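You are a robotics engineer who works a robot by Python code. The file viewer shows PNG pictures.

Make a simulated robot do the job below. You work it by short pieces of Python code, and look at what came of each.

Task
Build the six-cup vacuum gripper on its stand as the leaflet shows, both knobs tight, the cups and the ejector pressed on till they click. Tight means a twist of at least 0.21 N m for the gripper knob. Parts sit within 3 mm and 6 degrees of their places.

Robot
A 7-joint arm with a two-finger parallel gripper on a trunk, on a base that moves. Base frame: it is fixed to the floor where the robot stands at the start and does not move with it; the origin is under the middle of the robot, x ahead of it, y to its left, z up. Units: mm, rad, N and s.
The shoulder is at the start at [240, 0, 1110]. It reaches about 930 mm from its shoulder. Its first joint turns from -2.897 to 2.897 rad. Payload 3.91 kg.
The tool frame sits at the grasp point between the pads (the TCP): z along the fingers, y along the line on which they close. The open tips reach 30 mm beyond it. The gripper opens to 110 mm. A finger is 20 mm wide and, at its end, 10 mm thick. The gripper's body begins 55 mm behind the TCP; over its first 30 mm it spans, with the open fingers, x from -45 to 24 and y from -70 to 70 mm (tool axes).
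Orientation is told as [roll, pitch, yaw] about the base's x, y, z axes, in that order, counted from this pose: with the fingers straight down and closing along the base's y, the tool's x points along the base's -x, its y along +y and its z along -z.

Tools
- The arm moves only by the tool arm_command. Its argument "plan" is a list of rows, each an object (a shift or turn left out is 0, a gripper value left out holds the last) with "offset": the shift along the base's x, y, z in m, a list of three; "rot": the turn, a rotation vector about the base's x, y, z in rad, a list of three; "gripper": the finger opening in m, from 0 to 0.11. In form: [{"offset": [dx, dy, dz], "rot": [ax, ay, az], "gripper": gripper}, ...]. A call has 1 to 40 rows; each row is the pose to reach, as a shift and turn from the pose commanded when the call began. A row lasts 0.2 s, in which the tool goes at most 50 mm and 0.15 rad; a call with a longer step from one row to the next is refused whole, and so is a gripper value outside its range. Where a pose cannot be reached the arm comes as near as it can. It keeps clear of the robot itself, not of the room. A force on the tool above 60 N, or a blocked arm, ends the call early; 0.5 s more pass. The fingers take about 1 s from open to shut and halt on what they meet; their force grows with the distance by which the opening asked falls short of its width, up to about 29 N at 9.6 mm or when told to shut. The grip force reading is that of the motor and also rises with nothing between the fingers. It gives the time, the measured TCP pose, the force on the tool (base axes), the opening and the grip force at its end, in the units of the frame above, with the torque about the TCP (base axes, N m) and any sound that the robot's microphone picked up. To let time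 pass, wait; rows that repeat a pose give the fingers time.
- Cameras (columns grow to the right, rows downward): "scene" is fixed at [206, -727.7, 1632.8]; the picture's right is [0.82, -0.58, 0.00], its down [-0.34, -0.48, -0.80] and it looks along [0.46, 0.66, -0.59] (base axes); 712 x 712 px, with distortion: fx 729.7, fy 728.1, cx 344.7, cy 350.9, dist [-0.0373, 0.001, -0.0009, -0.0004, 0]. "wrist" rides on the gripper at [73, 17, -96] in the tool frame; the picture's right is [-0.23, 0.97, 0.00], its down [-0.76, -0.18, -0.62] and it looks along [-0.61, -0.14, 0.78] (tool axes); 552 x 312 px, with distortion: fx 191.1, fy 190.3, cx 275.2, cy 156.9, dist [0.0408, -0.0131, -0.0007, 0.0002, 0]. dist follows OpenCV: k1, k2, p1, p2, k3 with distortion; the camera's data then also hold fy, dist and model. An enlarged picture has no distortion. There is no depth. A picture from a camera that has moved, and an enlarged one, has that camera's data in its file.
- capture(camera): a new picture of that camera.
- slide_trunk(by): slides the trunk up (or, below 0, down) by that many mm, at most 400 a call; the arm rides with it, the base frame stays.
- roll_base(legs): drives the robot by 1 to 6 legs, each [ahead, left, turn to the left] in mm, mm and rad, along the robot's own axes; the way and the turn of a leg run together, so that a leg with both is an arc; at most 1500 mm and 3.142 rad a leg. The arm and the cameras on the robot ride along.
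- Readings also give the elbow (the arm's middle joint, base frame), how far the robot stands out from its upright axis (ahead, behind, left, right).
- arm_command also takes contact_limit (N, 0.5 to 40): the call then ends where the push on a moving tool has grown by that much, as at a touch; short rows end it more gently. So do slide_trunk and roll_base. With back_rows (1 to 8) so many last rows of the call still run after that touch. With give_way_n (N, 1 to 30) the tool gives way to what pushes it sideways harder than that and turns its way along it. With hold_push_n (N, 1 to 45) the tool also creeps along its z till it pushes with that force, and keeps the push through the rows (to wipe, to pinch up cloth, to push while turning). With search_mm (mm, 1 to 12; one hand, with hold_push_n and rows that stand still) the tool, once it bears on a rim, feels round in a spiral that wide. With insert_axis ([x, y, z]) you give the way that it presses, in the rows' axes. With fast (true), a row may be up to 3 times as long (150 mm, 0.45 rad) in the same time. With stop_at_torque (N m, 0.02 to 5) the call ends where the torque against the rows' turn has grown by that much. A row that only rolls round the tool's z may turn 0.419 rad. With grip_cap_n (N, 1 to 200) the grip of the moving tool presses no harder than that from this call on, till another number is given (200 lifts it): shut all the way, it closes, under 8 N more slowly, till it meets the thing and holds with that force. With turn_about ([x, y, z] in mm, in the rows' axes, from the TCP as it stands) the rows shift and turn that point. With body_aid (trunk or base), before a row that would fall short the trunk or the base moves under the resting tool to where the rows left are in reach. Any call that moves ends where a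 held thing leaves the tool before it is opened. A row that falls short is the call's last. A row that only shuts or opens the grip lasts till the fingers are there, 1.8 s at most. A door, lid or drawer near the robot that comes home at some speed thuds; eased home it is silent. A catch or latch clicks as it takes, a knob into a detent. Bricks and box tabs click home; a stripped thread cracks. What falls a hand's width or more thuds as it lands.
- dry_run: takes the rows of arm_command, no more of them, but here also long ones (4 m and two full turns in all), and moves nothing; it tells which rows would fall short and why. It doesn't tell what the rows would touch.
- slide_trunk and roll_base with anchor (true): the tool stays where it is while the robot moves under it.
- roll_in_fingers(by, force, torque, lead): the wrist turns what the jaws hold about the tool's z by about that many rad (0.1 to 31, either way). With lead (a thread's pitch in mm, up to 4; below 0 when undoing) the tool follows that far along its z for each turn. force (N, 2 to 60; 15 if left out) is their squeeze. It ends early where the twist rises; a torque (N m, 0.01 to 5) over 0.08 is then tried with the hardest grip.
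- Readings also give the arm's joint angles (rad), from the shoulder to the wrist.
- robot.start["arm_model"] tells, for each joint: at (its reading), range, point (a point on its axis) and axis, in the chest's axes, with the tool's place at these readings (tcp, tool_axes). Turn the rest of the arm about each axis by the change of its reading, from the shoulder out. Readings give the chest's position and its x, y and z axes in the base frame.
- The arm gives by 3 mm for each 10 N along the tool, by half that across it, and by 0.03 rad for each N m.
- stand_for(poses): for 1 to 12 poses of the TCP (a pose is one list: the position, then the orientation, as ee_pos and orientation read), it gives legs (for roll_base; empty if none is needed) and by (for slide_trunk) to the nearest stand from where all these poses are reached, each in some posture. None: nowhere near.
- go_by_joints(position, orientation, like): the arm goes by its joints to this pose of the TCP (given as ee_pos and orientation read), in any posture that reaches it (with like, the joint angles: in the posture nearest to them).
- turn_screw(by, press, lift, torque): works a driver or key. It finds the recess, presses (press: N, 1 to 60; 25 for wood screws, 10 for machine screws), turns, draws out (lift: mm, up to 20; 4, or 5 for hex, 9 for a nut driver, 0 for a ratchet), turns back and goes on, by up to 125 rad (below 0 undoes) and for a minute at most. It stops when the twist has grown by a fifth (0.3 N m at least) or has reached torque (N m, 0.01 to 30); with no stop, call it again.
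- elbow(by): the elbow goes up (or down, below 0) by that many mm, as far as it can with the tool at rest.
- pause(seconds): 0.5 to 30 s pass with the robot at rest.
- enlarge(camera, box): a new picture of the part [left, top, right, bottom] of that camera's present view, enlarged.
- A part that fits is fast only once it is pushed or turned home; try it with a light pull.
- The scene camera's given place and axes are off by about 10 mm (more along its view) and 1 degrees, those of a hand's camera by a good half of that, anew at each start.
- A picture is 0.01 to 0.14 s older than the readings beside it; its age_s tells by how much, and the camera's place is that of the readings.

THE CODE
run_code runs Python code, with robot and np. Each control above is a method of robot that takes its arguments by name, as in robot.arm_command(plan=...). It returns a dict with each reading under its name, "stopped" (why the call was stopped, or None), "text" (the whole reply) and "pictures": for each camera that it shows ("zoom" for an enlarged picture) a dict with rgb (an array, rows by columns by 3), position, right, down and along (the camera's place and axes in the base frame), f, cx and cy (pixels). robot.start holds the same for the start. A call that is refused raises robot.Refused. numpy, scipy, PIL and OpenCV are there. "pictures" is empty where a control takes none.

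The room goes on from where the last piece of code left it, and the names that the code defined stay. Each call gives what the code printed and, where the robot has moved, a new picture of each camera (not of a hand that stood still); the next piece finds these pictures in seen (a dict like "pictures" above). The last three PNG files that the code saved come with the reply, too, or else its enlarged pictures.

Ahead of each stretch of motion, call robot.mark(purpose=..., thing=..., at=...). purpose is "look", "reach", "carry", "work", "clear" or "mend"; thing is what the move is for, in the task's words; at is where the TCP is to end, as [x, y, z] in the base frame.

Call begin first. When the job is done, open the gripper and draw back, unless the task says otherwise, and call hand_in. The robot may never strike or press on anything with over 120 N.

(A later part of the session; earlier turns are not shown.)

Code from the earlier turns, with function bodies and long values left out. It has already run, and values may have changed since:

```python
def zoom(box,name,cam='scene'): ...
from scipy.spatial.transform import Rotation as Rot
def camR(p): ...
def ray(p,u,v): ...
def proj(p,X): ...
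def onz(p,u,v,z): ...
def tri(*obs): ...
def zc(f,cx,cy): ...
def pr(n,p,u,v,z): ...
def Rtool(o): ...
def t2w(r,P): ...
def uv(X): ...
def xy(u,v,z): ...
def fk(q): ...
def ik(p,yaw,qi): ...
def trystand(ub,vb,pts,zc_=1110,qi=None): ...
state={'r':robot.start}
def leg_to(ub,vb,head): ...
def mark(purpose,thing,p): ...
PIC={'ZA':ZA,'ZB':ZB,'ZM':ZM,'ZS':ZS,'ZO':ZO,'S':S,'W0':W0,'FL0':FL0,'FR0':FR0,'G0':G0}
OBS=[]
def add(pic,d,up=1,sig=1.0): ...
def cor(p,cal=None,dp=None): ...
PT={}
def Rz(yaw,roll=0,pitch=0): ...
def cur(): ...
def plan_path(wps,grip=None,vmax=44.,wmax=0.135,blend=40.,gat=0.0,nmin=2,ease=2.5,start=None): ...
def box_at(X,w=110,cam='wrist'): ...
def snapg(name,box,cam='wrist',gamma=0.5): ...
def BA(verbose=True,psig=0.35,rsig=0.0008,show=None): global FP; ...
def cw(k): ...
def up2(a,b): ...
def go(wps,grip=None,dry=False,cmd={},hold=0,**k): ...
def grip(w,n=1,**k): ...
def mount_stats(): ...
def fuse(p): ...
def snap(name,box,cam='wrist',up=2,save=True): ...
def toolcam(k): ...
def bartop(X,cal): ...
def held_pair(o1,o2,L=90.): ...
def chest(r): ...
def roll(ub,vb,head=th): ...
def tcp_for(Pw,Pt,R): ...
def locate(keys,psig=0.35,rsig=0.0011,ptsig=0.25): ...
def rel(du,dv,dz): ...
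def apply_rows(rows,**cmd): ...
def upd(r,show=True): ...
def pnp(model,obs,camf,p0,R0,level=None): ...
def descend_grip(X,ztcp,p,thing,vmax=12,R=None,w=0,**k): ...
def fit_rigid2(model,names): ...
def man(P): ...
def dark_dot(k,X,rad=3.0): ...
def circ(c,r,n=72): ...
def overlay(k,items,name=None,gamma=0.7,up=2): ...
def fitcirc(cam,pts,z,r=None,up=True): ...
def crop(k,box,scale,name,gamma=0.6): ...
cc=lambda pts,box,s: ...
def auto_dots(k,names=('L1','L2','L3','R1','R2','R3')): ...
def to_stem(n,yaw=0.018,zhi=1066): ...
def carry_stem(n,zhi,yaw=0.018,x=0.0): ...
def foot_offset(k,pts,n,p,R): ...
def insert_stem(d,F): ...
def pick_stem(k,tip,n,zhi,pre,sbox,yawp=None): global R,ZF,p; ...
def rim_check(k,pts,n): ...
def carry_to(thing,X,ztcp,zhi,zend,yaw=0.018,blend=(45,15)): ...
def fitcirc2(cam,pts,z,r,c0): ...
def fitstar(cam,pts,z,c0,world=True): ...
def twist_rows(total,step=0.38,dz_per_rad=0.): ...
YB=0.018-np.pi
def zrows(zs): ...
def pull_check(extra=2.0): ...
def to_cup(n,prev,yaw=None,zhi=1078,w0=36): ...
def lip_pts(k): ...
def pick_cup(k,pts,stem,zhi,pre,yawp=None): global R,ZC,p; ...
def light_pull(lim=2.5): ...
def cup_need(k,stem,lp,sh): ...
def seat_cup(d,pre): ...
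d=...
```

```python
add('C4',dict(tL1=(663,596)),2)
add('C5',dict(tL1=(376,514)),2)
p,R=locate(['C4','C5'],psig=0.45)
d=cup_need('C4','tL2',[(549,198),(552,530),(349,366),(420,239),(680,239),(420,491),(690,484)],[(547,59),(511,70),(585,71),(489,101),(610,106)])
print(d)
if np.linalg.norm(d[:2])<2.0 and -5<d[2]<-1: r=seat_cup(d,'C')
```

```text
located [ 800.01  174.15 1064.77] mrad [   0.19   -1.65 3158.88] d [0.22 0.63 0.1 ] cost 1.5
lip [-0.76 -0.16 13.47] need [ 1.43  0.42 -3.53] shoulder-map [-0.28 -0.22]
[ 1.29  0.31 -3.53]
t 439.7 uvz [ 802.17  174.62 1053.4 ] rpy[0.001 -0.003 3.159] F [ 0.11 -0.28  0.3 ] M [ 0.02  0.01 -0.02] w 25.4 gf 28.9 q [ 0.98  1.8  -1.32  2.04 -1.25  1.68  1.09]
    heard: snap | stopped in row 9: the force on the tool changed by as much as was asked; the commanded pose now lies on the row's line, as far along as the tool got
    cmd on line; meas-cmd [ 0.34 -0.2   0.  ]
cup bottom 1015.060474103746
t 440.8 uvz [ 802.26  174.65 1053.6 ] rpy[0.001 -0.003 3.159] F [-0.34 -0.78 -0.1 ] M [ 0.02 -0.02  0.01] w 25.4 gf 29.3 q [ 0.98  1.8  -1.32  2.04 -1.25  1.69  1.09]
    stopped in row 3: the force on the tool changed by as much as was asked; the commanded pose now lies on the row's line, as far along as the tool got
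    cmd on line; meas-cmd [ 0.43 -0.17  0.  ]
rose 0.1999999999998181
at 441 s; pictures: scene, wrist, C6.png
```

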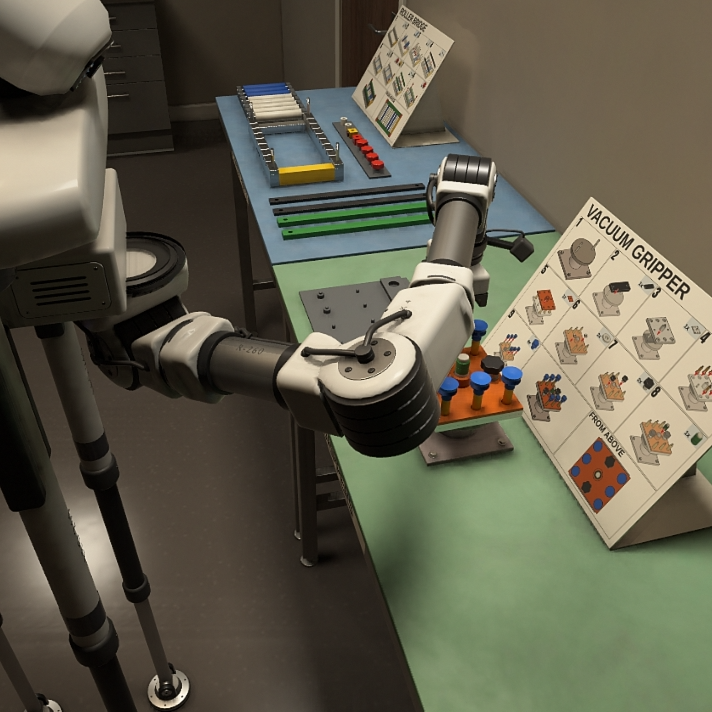

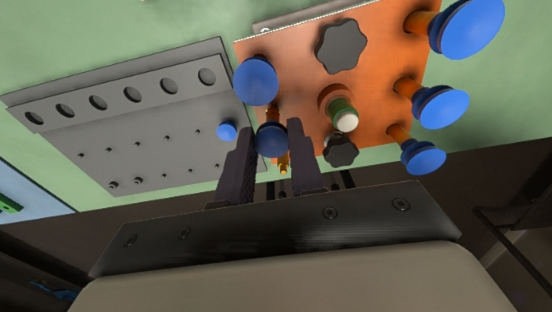

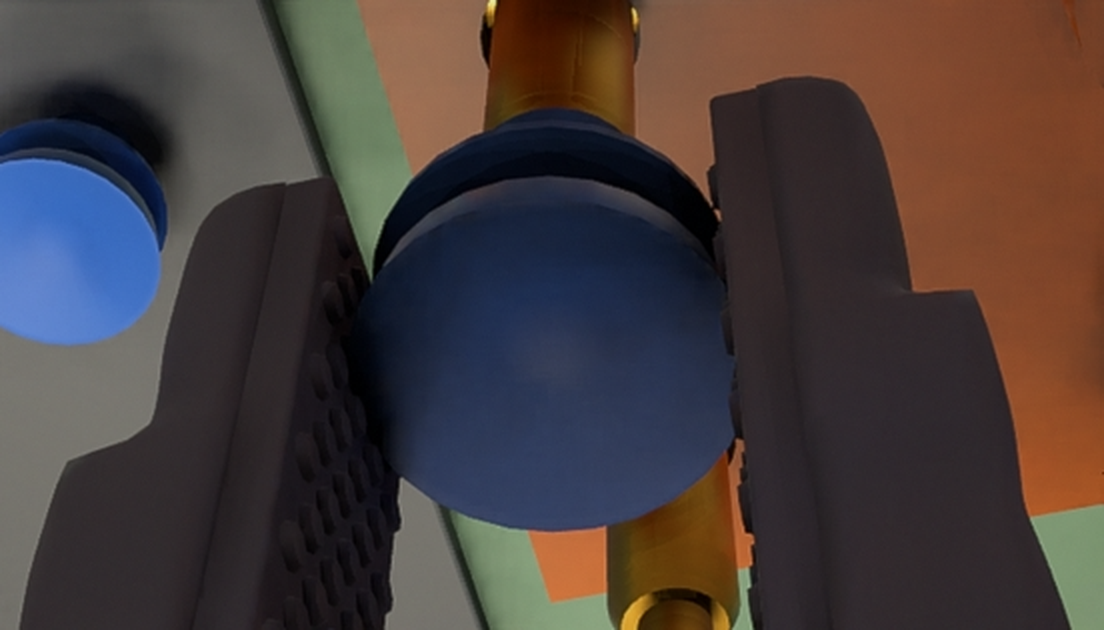

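```python
r=to_cup('c6','suction cup',yaw=0.018-np.pi/2,zhi=1084,w0=37)
snap('C1',[222,100,322,157])
snap('x',[330,200,530,420],'scene')
```

```text
t 441.6 uvz [ 802.26  174.65 1053.6 ] rpy[0.001 -0.003 3.159] F [0.66 0.79 0.  ] M [-0.04  0.03  0.02] w 37.4 gf 0.0 q [ 0.98  1.8  -1.32  2.04 -1.25  1.69  1.09]
    mean force: [0.01, -0.01, -0.14]
    meas-cmd uvz [ 0.43 -0.17  0.  ] mrad [-0.68  1.94 -0.54]
t 445.5 uvz [756.73 249.85 969.9 ] rpy[-0.002 0.001 -1.552] F [ 0.04 -0.09  0.1 ] M [0.01 0.   0.  ] w 37.4 gf 0.0 q [ 0.83  1.66 -1.45  2.21 -1.43  1.62 -0.2 ]
    meas-cmd uvz [-0.31  0.21  1.9 ] mrad [0.96 2.02 0.55]
elbow [ 657.34  -96.73 1152.2 ]
at 445 s; pictures: scene, wrist, C1.png, x.png
```

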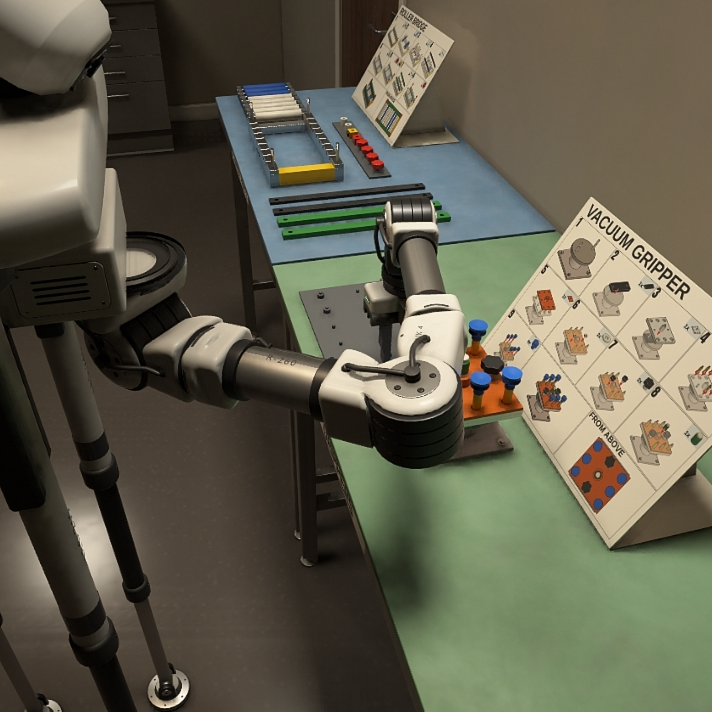

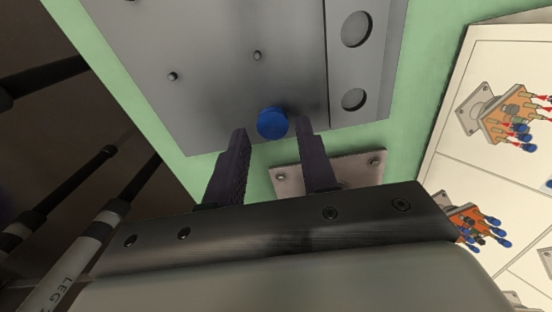

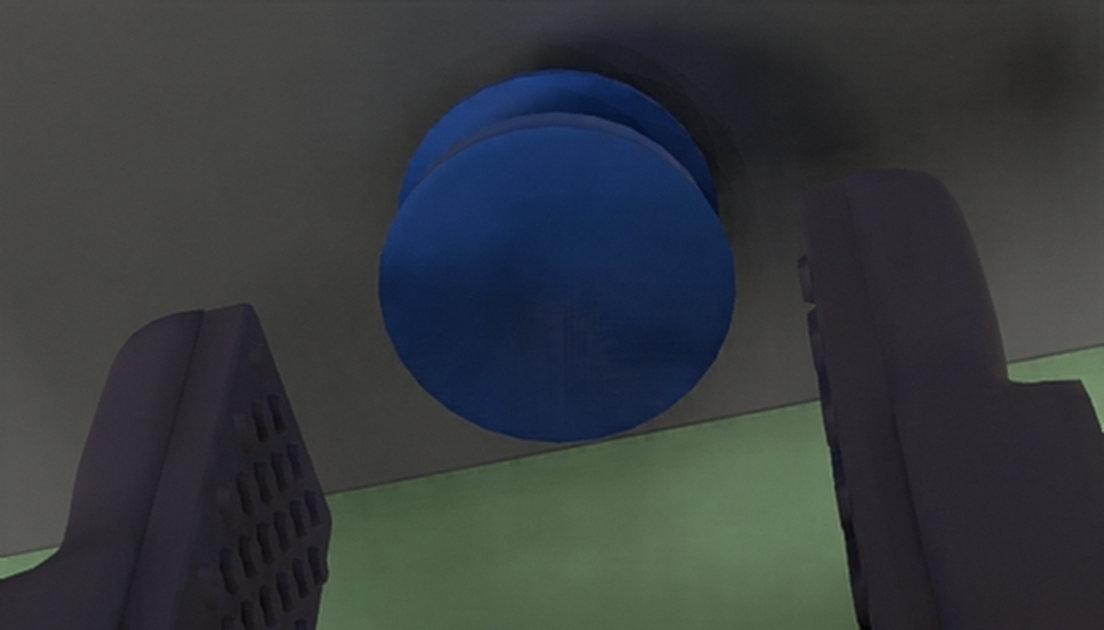

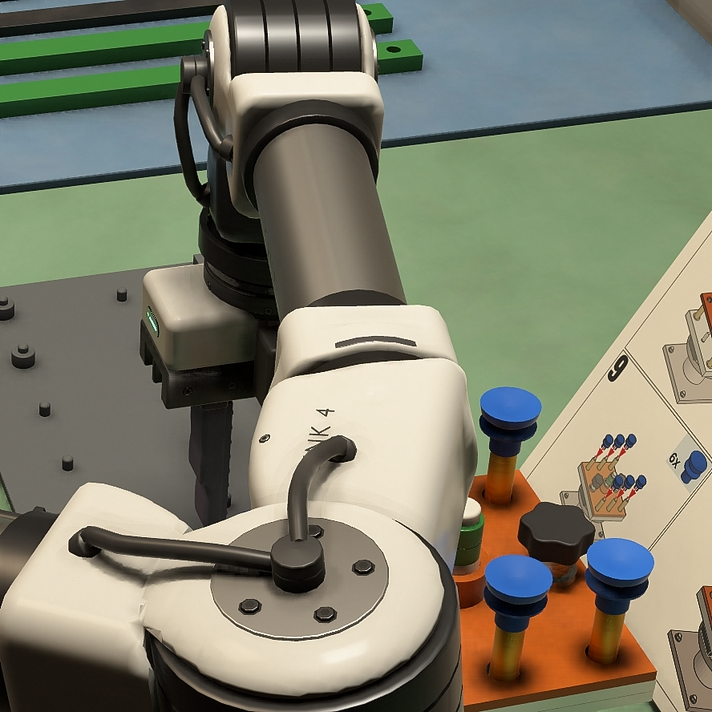

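```python
OBS[:]=[o for o in OBS if o[0] not in ('C4','C5')]
pick_cup('C1',[(557,125),(379,284),(735,284),(558,442),(432,172),(682,172),(432,398),(683,397)],'tL1',1084,'C')
```

```text
cup [757.17 249.29] r 13.52 e 0.13
t 447.0 uvz [757.03 248.25 943.8 ] rpy[-0.002 0.001 -1.552] F [ 0.36  0.46 -0.3 ] M [-0.03  0.02  0.03] w 37.4 gf 0.0 q [ 0.83  1.63 -1.51  2.22 -1.48  1.58 -0.2 ]
    meas-cmd uvz [-0.18 -1.58 -0.34] mrad [0.63 1.31 0.36]
t 447.6 uvz [757.03 248.25 943.7 ] rpy[-0.002 0.001 -1.552] F [-0.33  0.3   0.3 ] M [-0.01 -0.   -0.01] w 25.1 gf 29.0 q [ 0.83  1.63 -1.51  2.22 -1.48  1.58 -0.2 ]
    mean force: [0.13, 0.17, -0.1]
    meas-cmd uvz [-0.12 -1.03 -0.32] mrad [0.41 0.85 0.23]
cup top in tool 14.379033121491034
t 451.2 uvz [ 756.04  173.16 1064.2 ] rpy[-0.007 0.002 3.165] F [ 0.33 -0.84  0.1 ] M [-0.02  0.06  0.03] w 25.1 gf 29.5 q [ 1.09  1.9  -1.29  2.17 -1.14  1.6   1.12]
    meas-cmd uvz [ 0.25 -0.77  0.82] mrad [ 7.04 -1.86  5.17]
at 451 s; pictures: scene, wrist, C3.png, C4.png, C5.png
```

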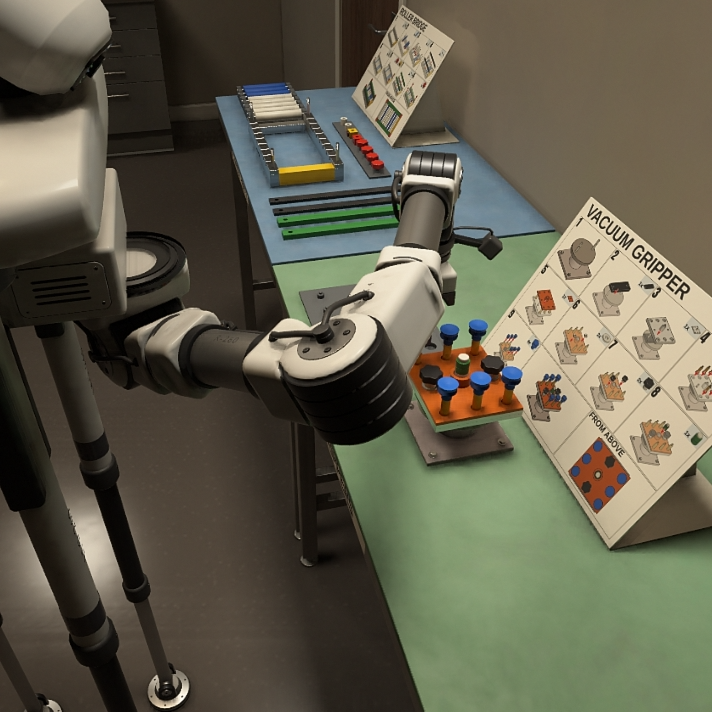

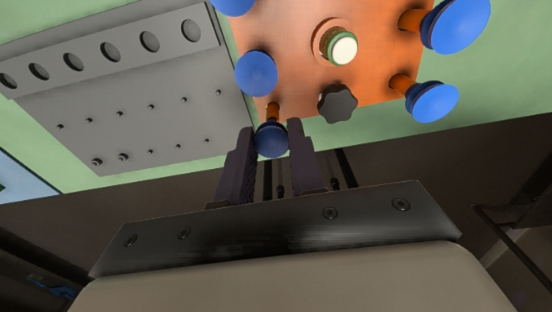

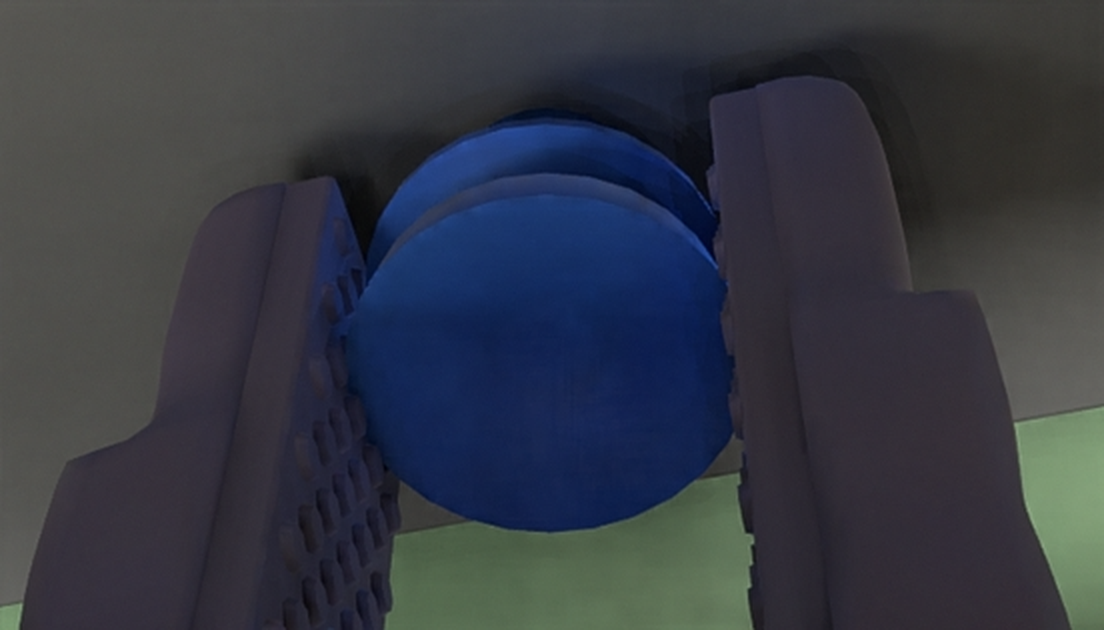

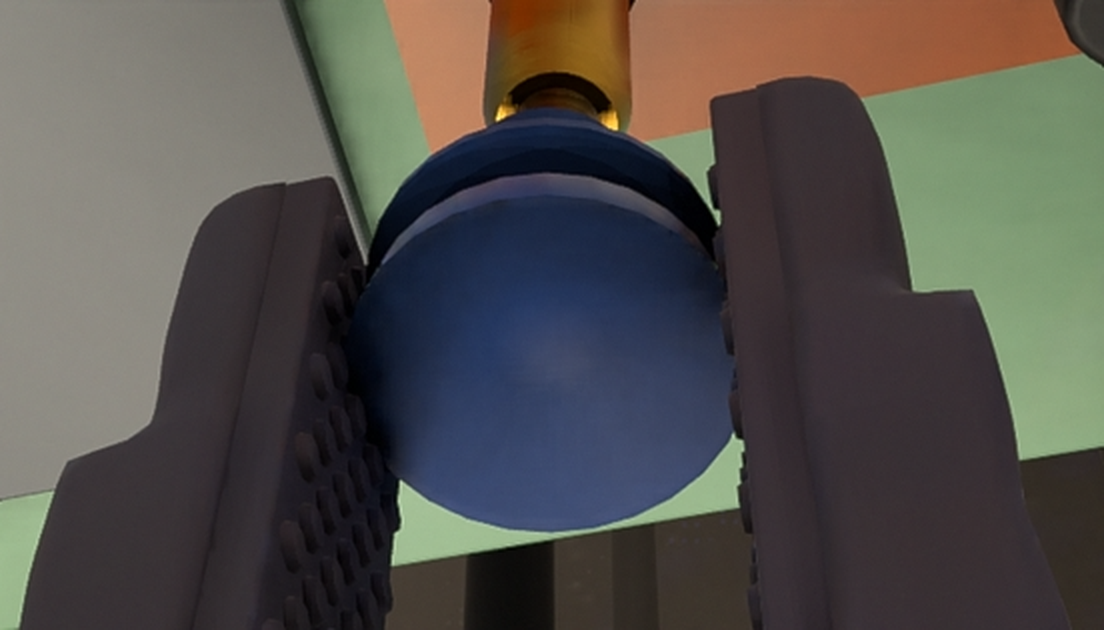

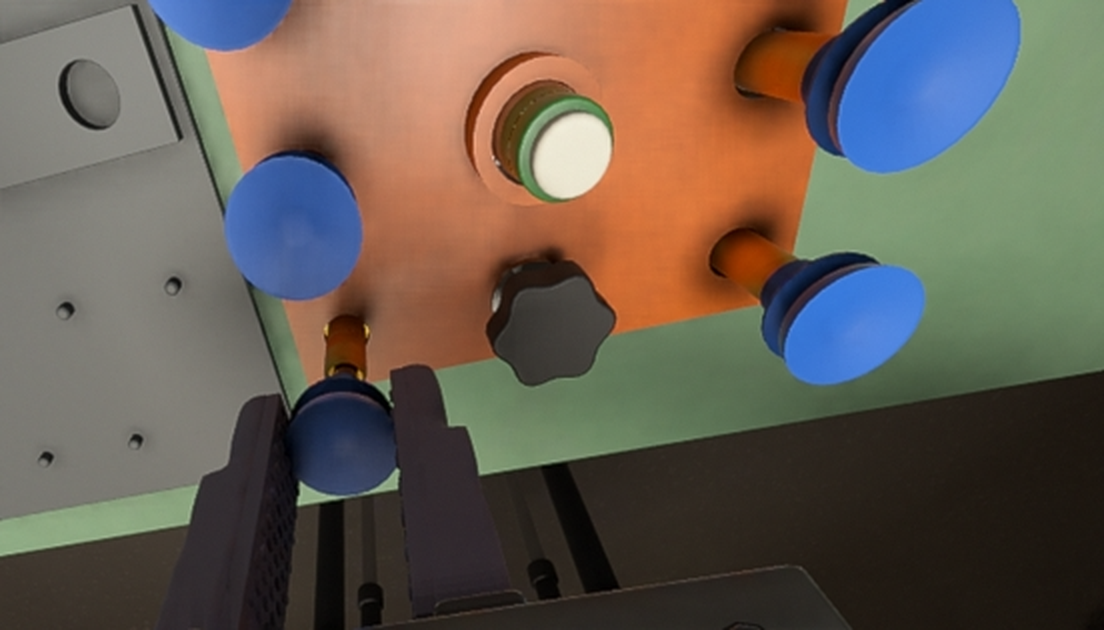

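```python
rd=PIC['C4']['rd']; p=np.array(rd['ee_pos']); R=Rot.from_euler('xyz',rd['orientation'])
lp=[(549,195),(552,531),(348,365),(420,236),(680,236),(419,492),(691,485)]; sh=[(556,72),(520,83),(594,84),(498,113),(619,119)]
d=cup_need('C4','tL1',lp,sh)
s=uv([*fitcirc2(cw('C4'),sh,1015.2,5,PT['tL1'])[0],0])[:2]-uv(PT['tL1'])[:2]
d[:2]+=0.3*s
print(d)
if np.linalg.norm(d[:2])<1.6 and -5<d[2]<-1: r=seat_cup(d,'C')
```

```text
lip [ 0.09  0.08 13.47] need [ 0.13  0.58 -3.03] shoulder-map [-0.43 -0.68]
[-0.22  0.04 -3.03]
t 453.5 uvz [ 755.99  173.57 1054.1 ] rpy[-0.005 0.002 3.167] F [0.49 0.4  0.6 ] M [-0.07 -0.07  0.04] w 25.1 gf 28.7 q [ 1.09  1.89 -1.31  2.19 -1.16  1.58  1.12]
    heard: snap | stopped in row 9: the force on the tool changed by as much as was asked; the commanded pose now lies on the row's line, as far along as the tool got
    cmd on line; meas-cmd [ 0.33 -0.13  0.  ]
cup bottom 1016.5059906706006
t 454.7 uvz [ 756.18  173.64 1054.3 ] rpy[-0.002 0.000 3.165] F [ 0.87 -0.84  0.1 ] M [-0.07 -0.01  0.02] w 25.1 gf 28.9 q [ 1.09  1.89 -1.31  2.19 -1.16  1.59  1.12]
    stopped in row 3: the force on the tool changed by as much as was asked; the commanded pose now lies on the row's line, as far along as the tool got
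    cmd on line; meas-cmd [ 0.52 -0.06  0.  ]
rose 0.20000000000004547
at 455 s; pictures: scene, wrist, C6.png
```

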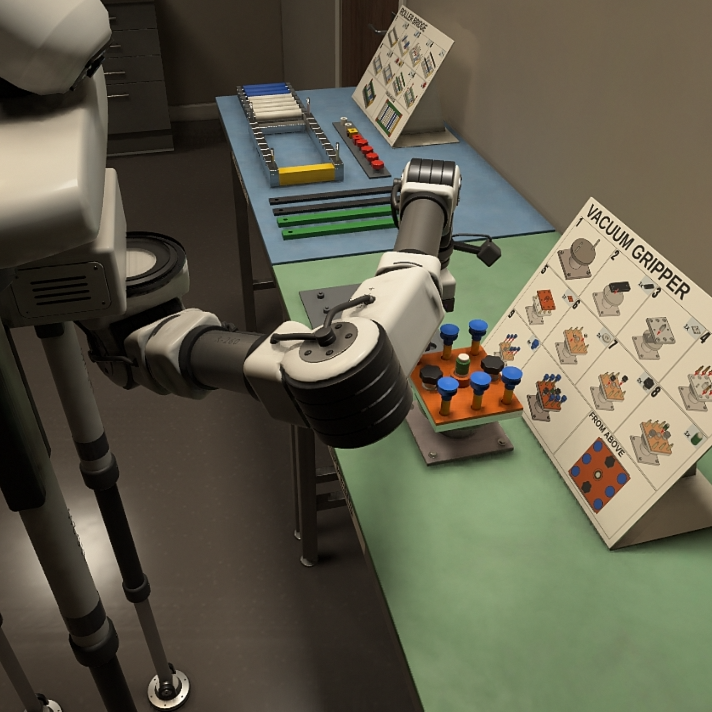

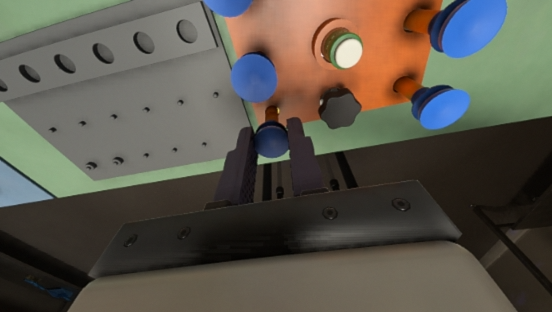

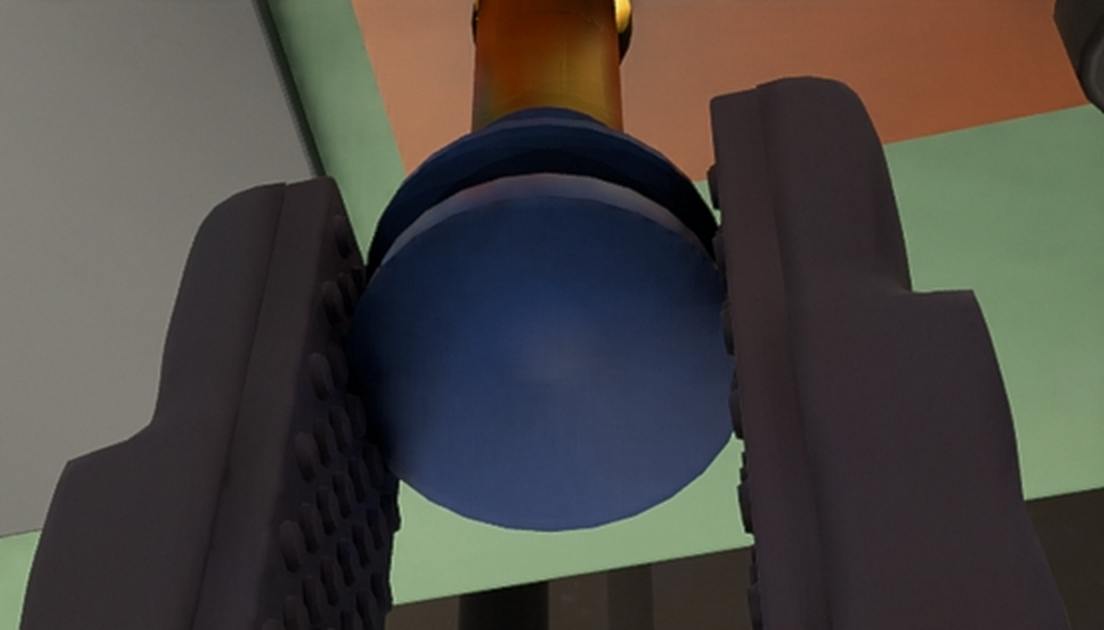

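```python
end=xy(650,190,1180)
mark('clear','suction cup',end)
r=grip(40)
a=state['cmd'][0].copy(); a[2]=1135
r=go([(a,None),(end,Rz(YB))],grip=70,gat=0.6,blend=[40],vmax=44)
print('elbow',uv(r['elbow']))
snap('x',[395,305,545,470],'scene')
snap('y',[480,190,712,550],'scene')
```

```text
t 455.5 uvz [ 755.45  173.58 1055.2 ] rpy[-0.002 0.000 3.165] F [-0.05  0.95 -0.8 ] M [-0.04  0.02 -0.02] w 40.1 gf 0.0 q [ 1.09  1.89 -1.31  2.19 -1.16  1.58  1.12]
    mean force: [-0.12, -1.02, 0.0]
    meas-cmd uvz [-0.21 -0.13  0.9 ] mrad [-0.47  0.69  3.35]
t 457.5 uvz [ 650.2   190.82 1179.3 ] rpy[0.003 0.000 3.158] F [0.64 0.57 0.3 ] M [-0.02  0.    0.02] w 70.2 gf 0.1 q [ 1.21  2.04 -0.88  2.24 -0.77  1.74  1.26]
    meas-cmd uvz [ 0.2   0.82 -0.7 ] mrad [-3.   -0.05 -1.84]
elbow [ 525.09 -138.52 1302.7 ]
at 458 s; pictures: scene, wrist, x.png, y.png
```

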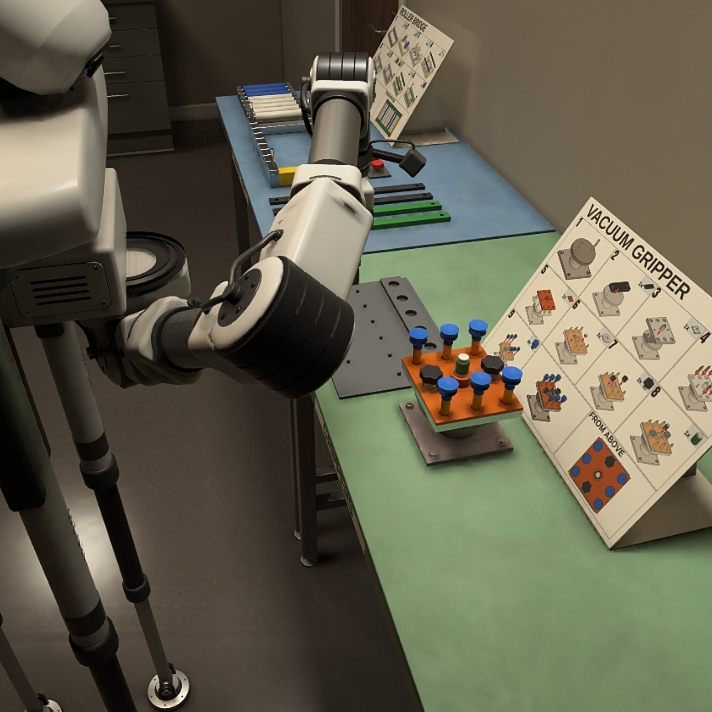

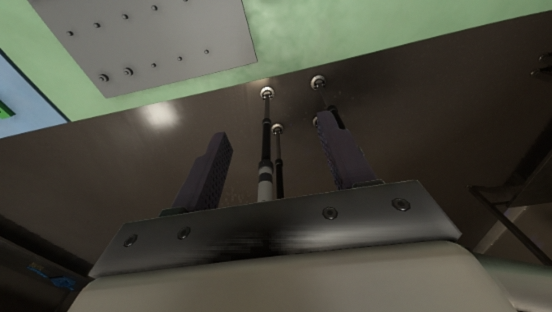

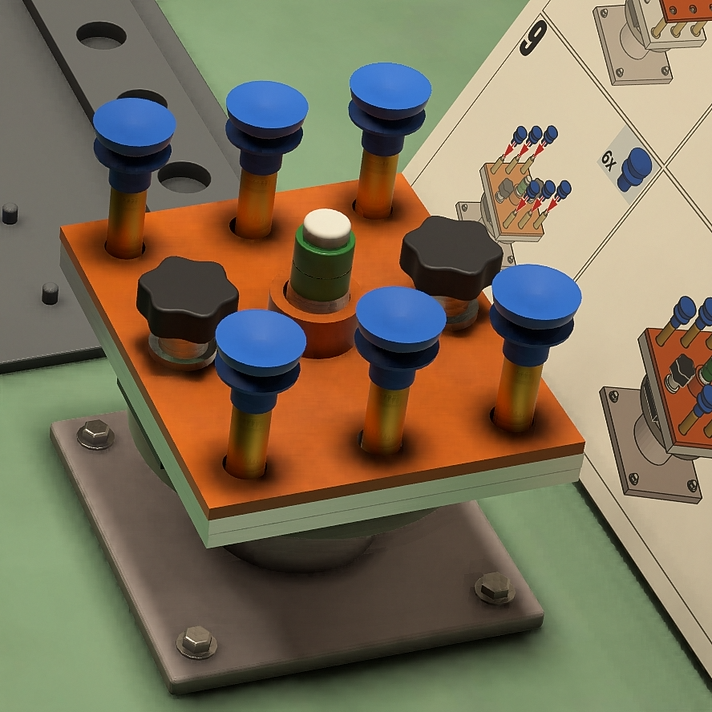

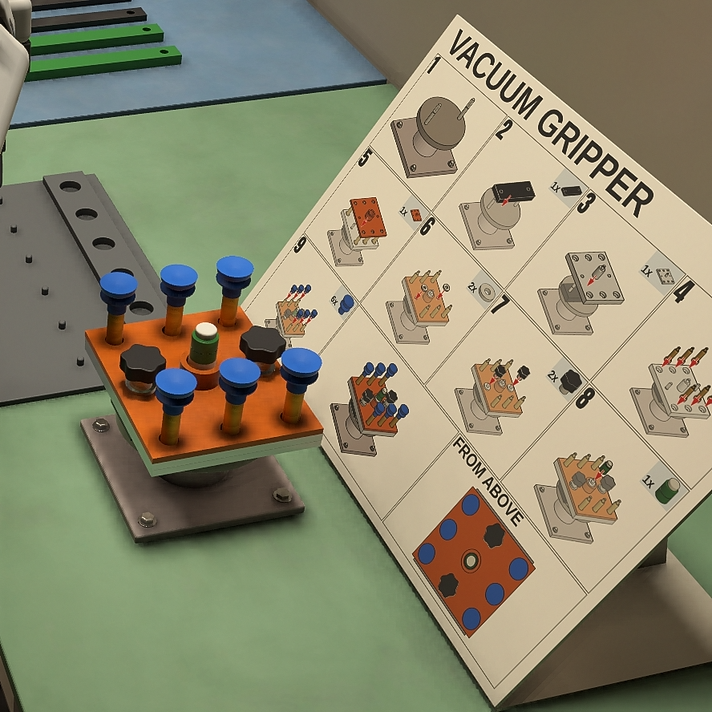

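Request:
hand_in()

```text
Handed in.
```

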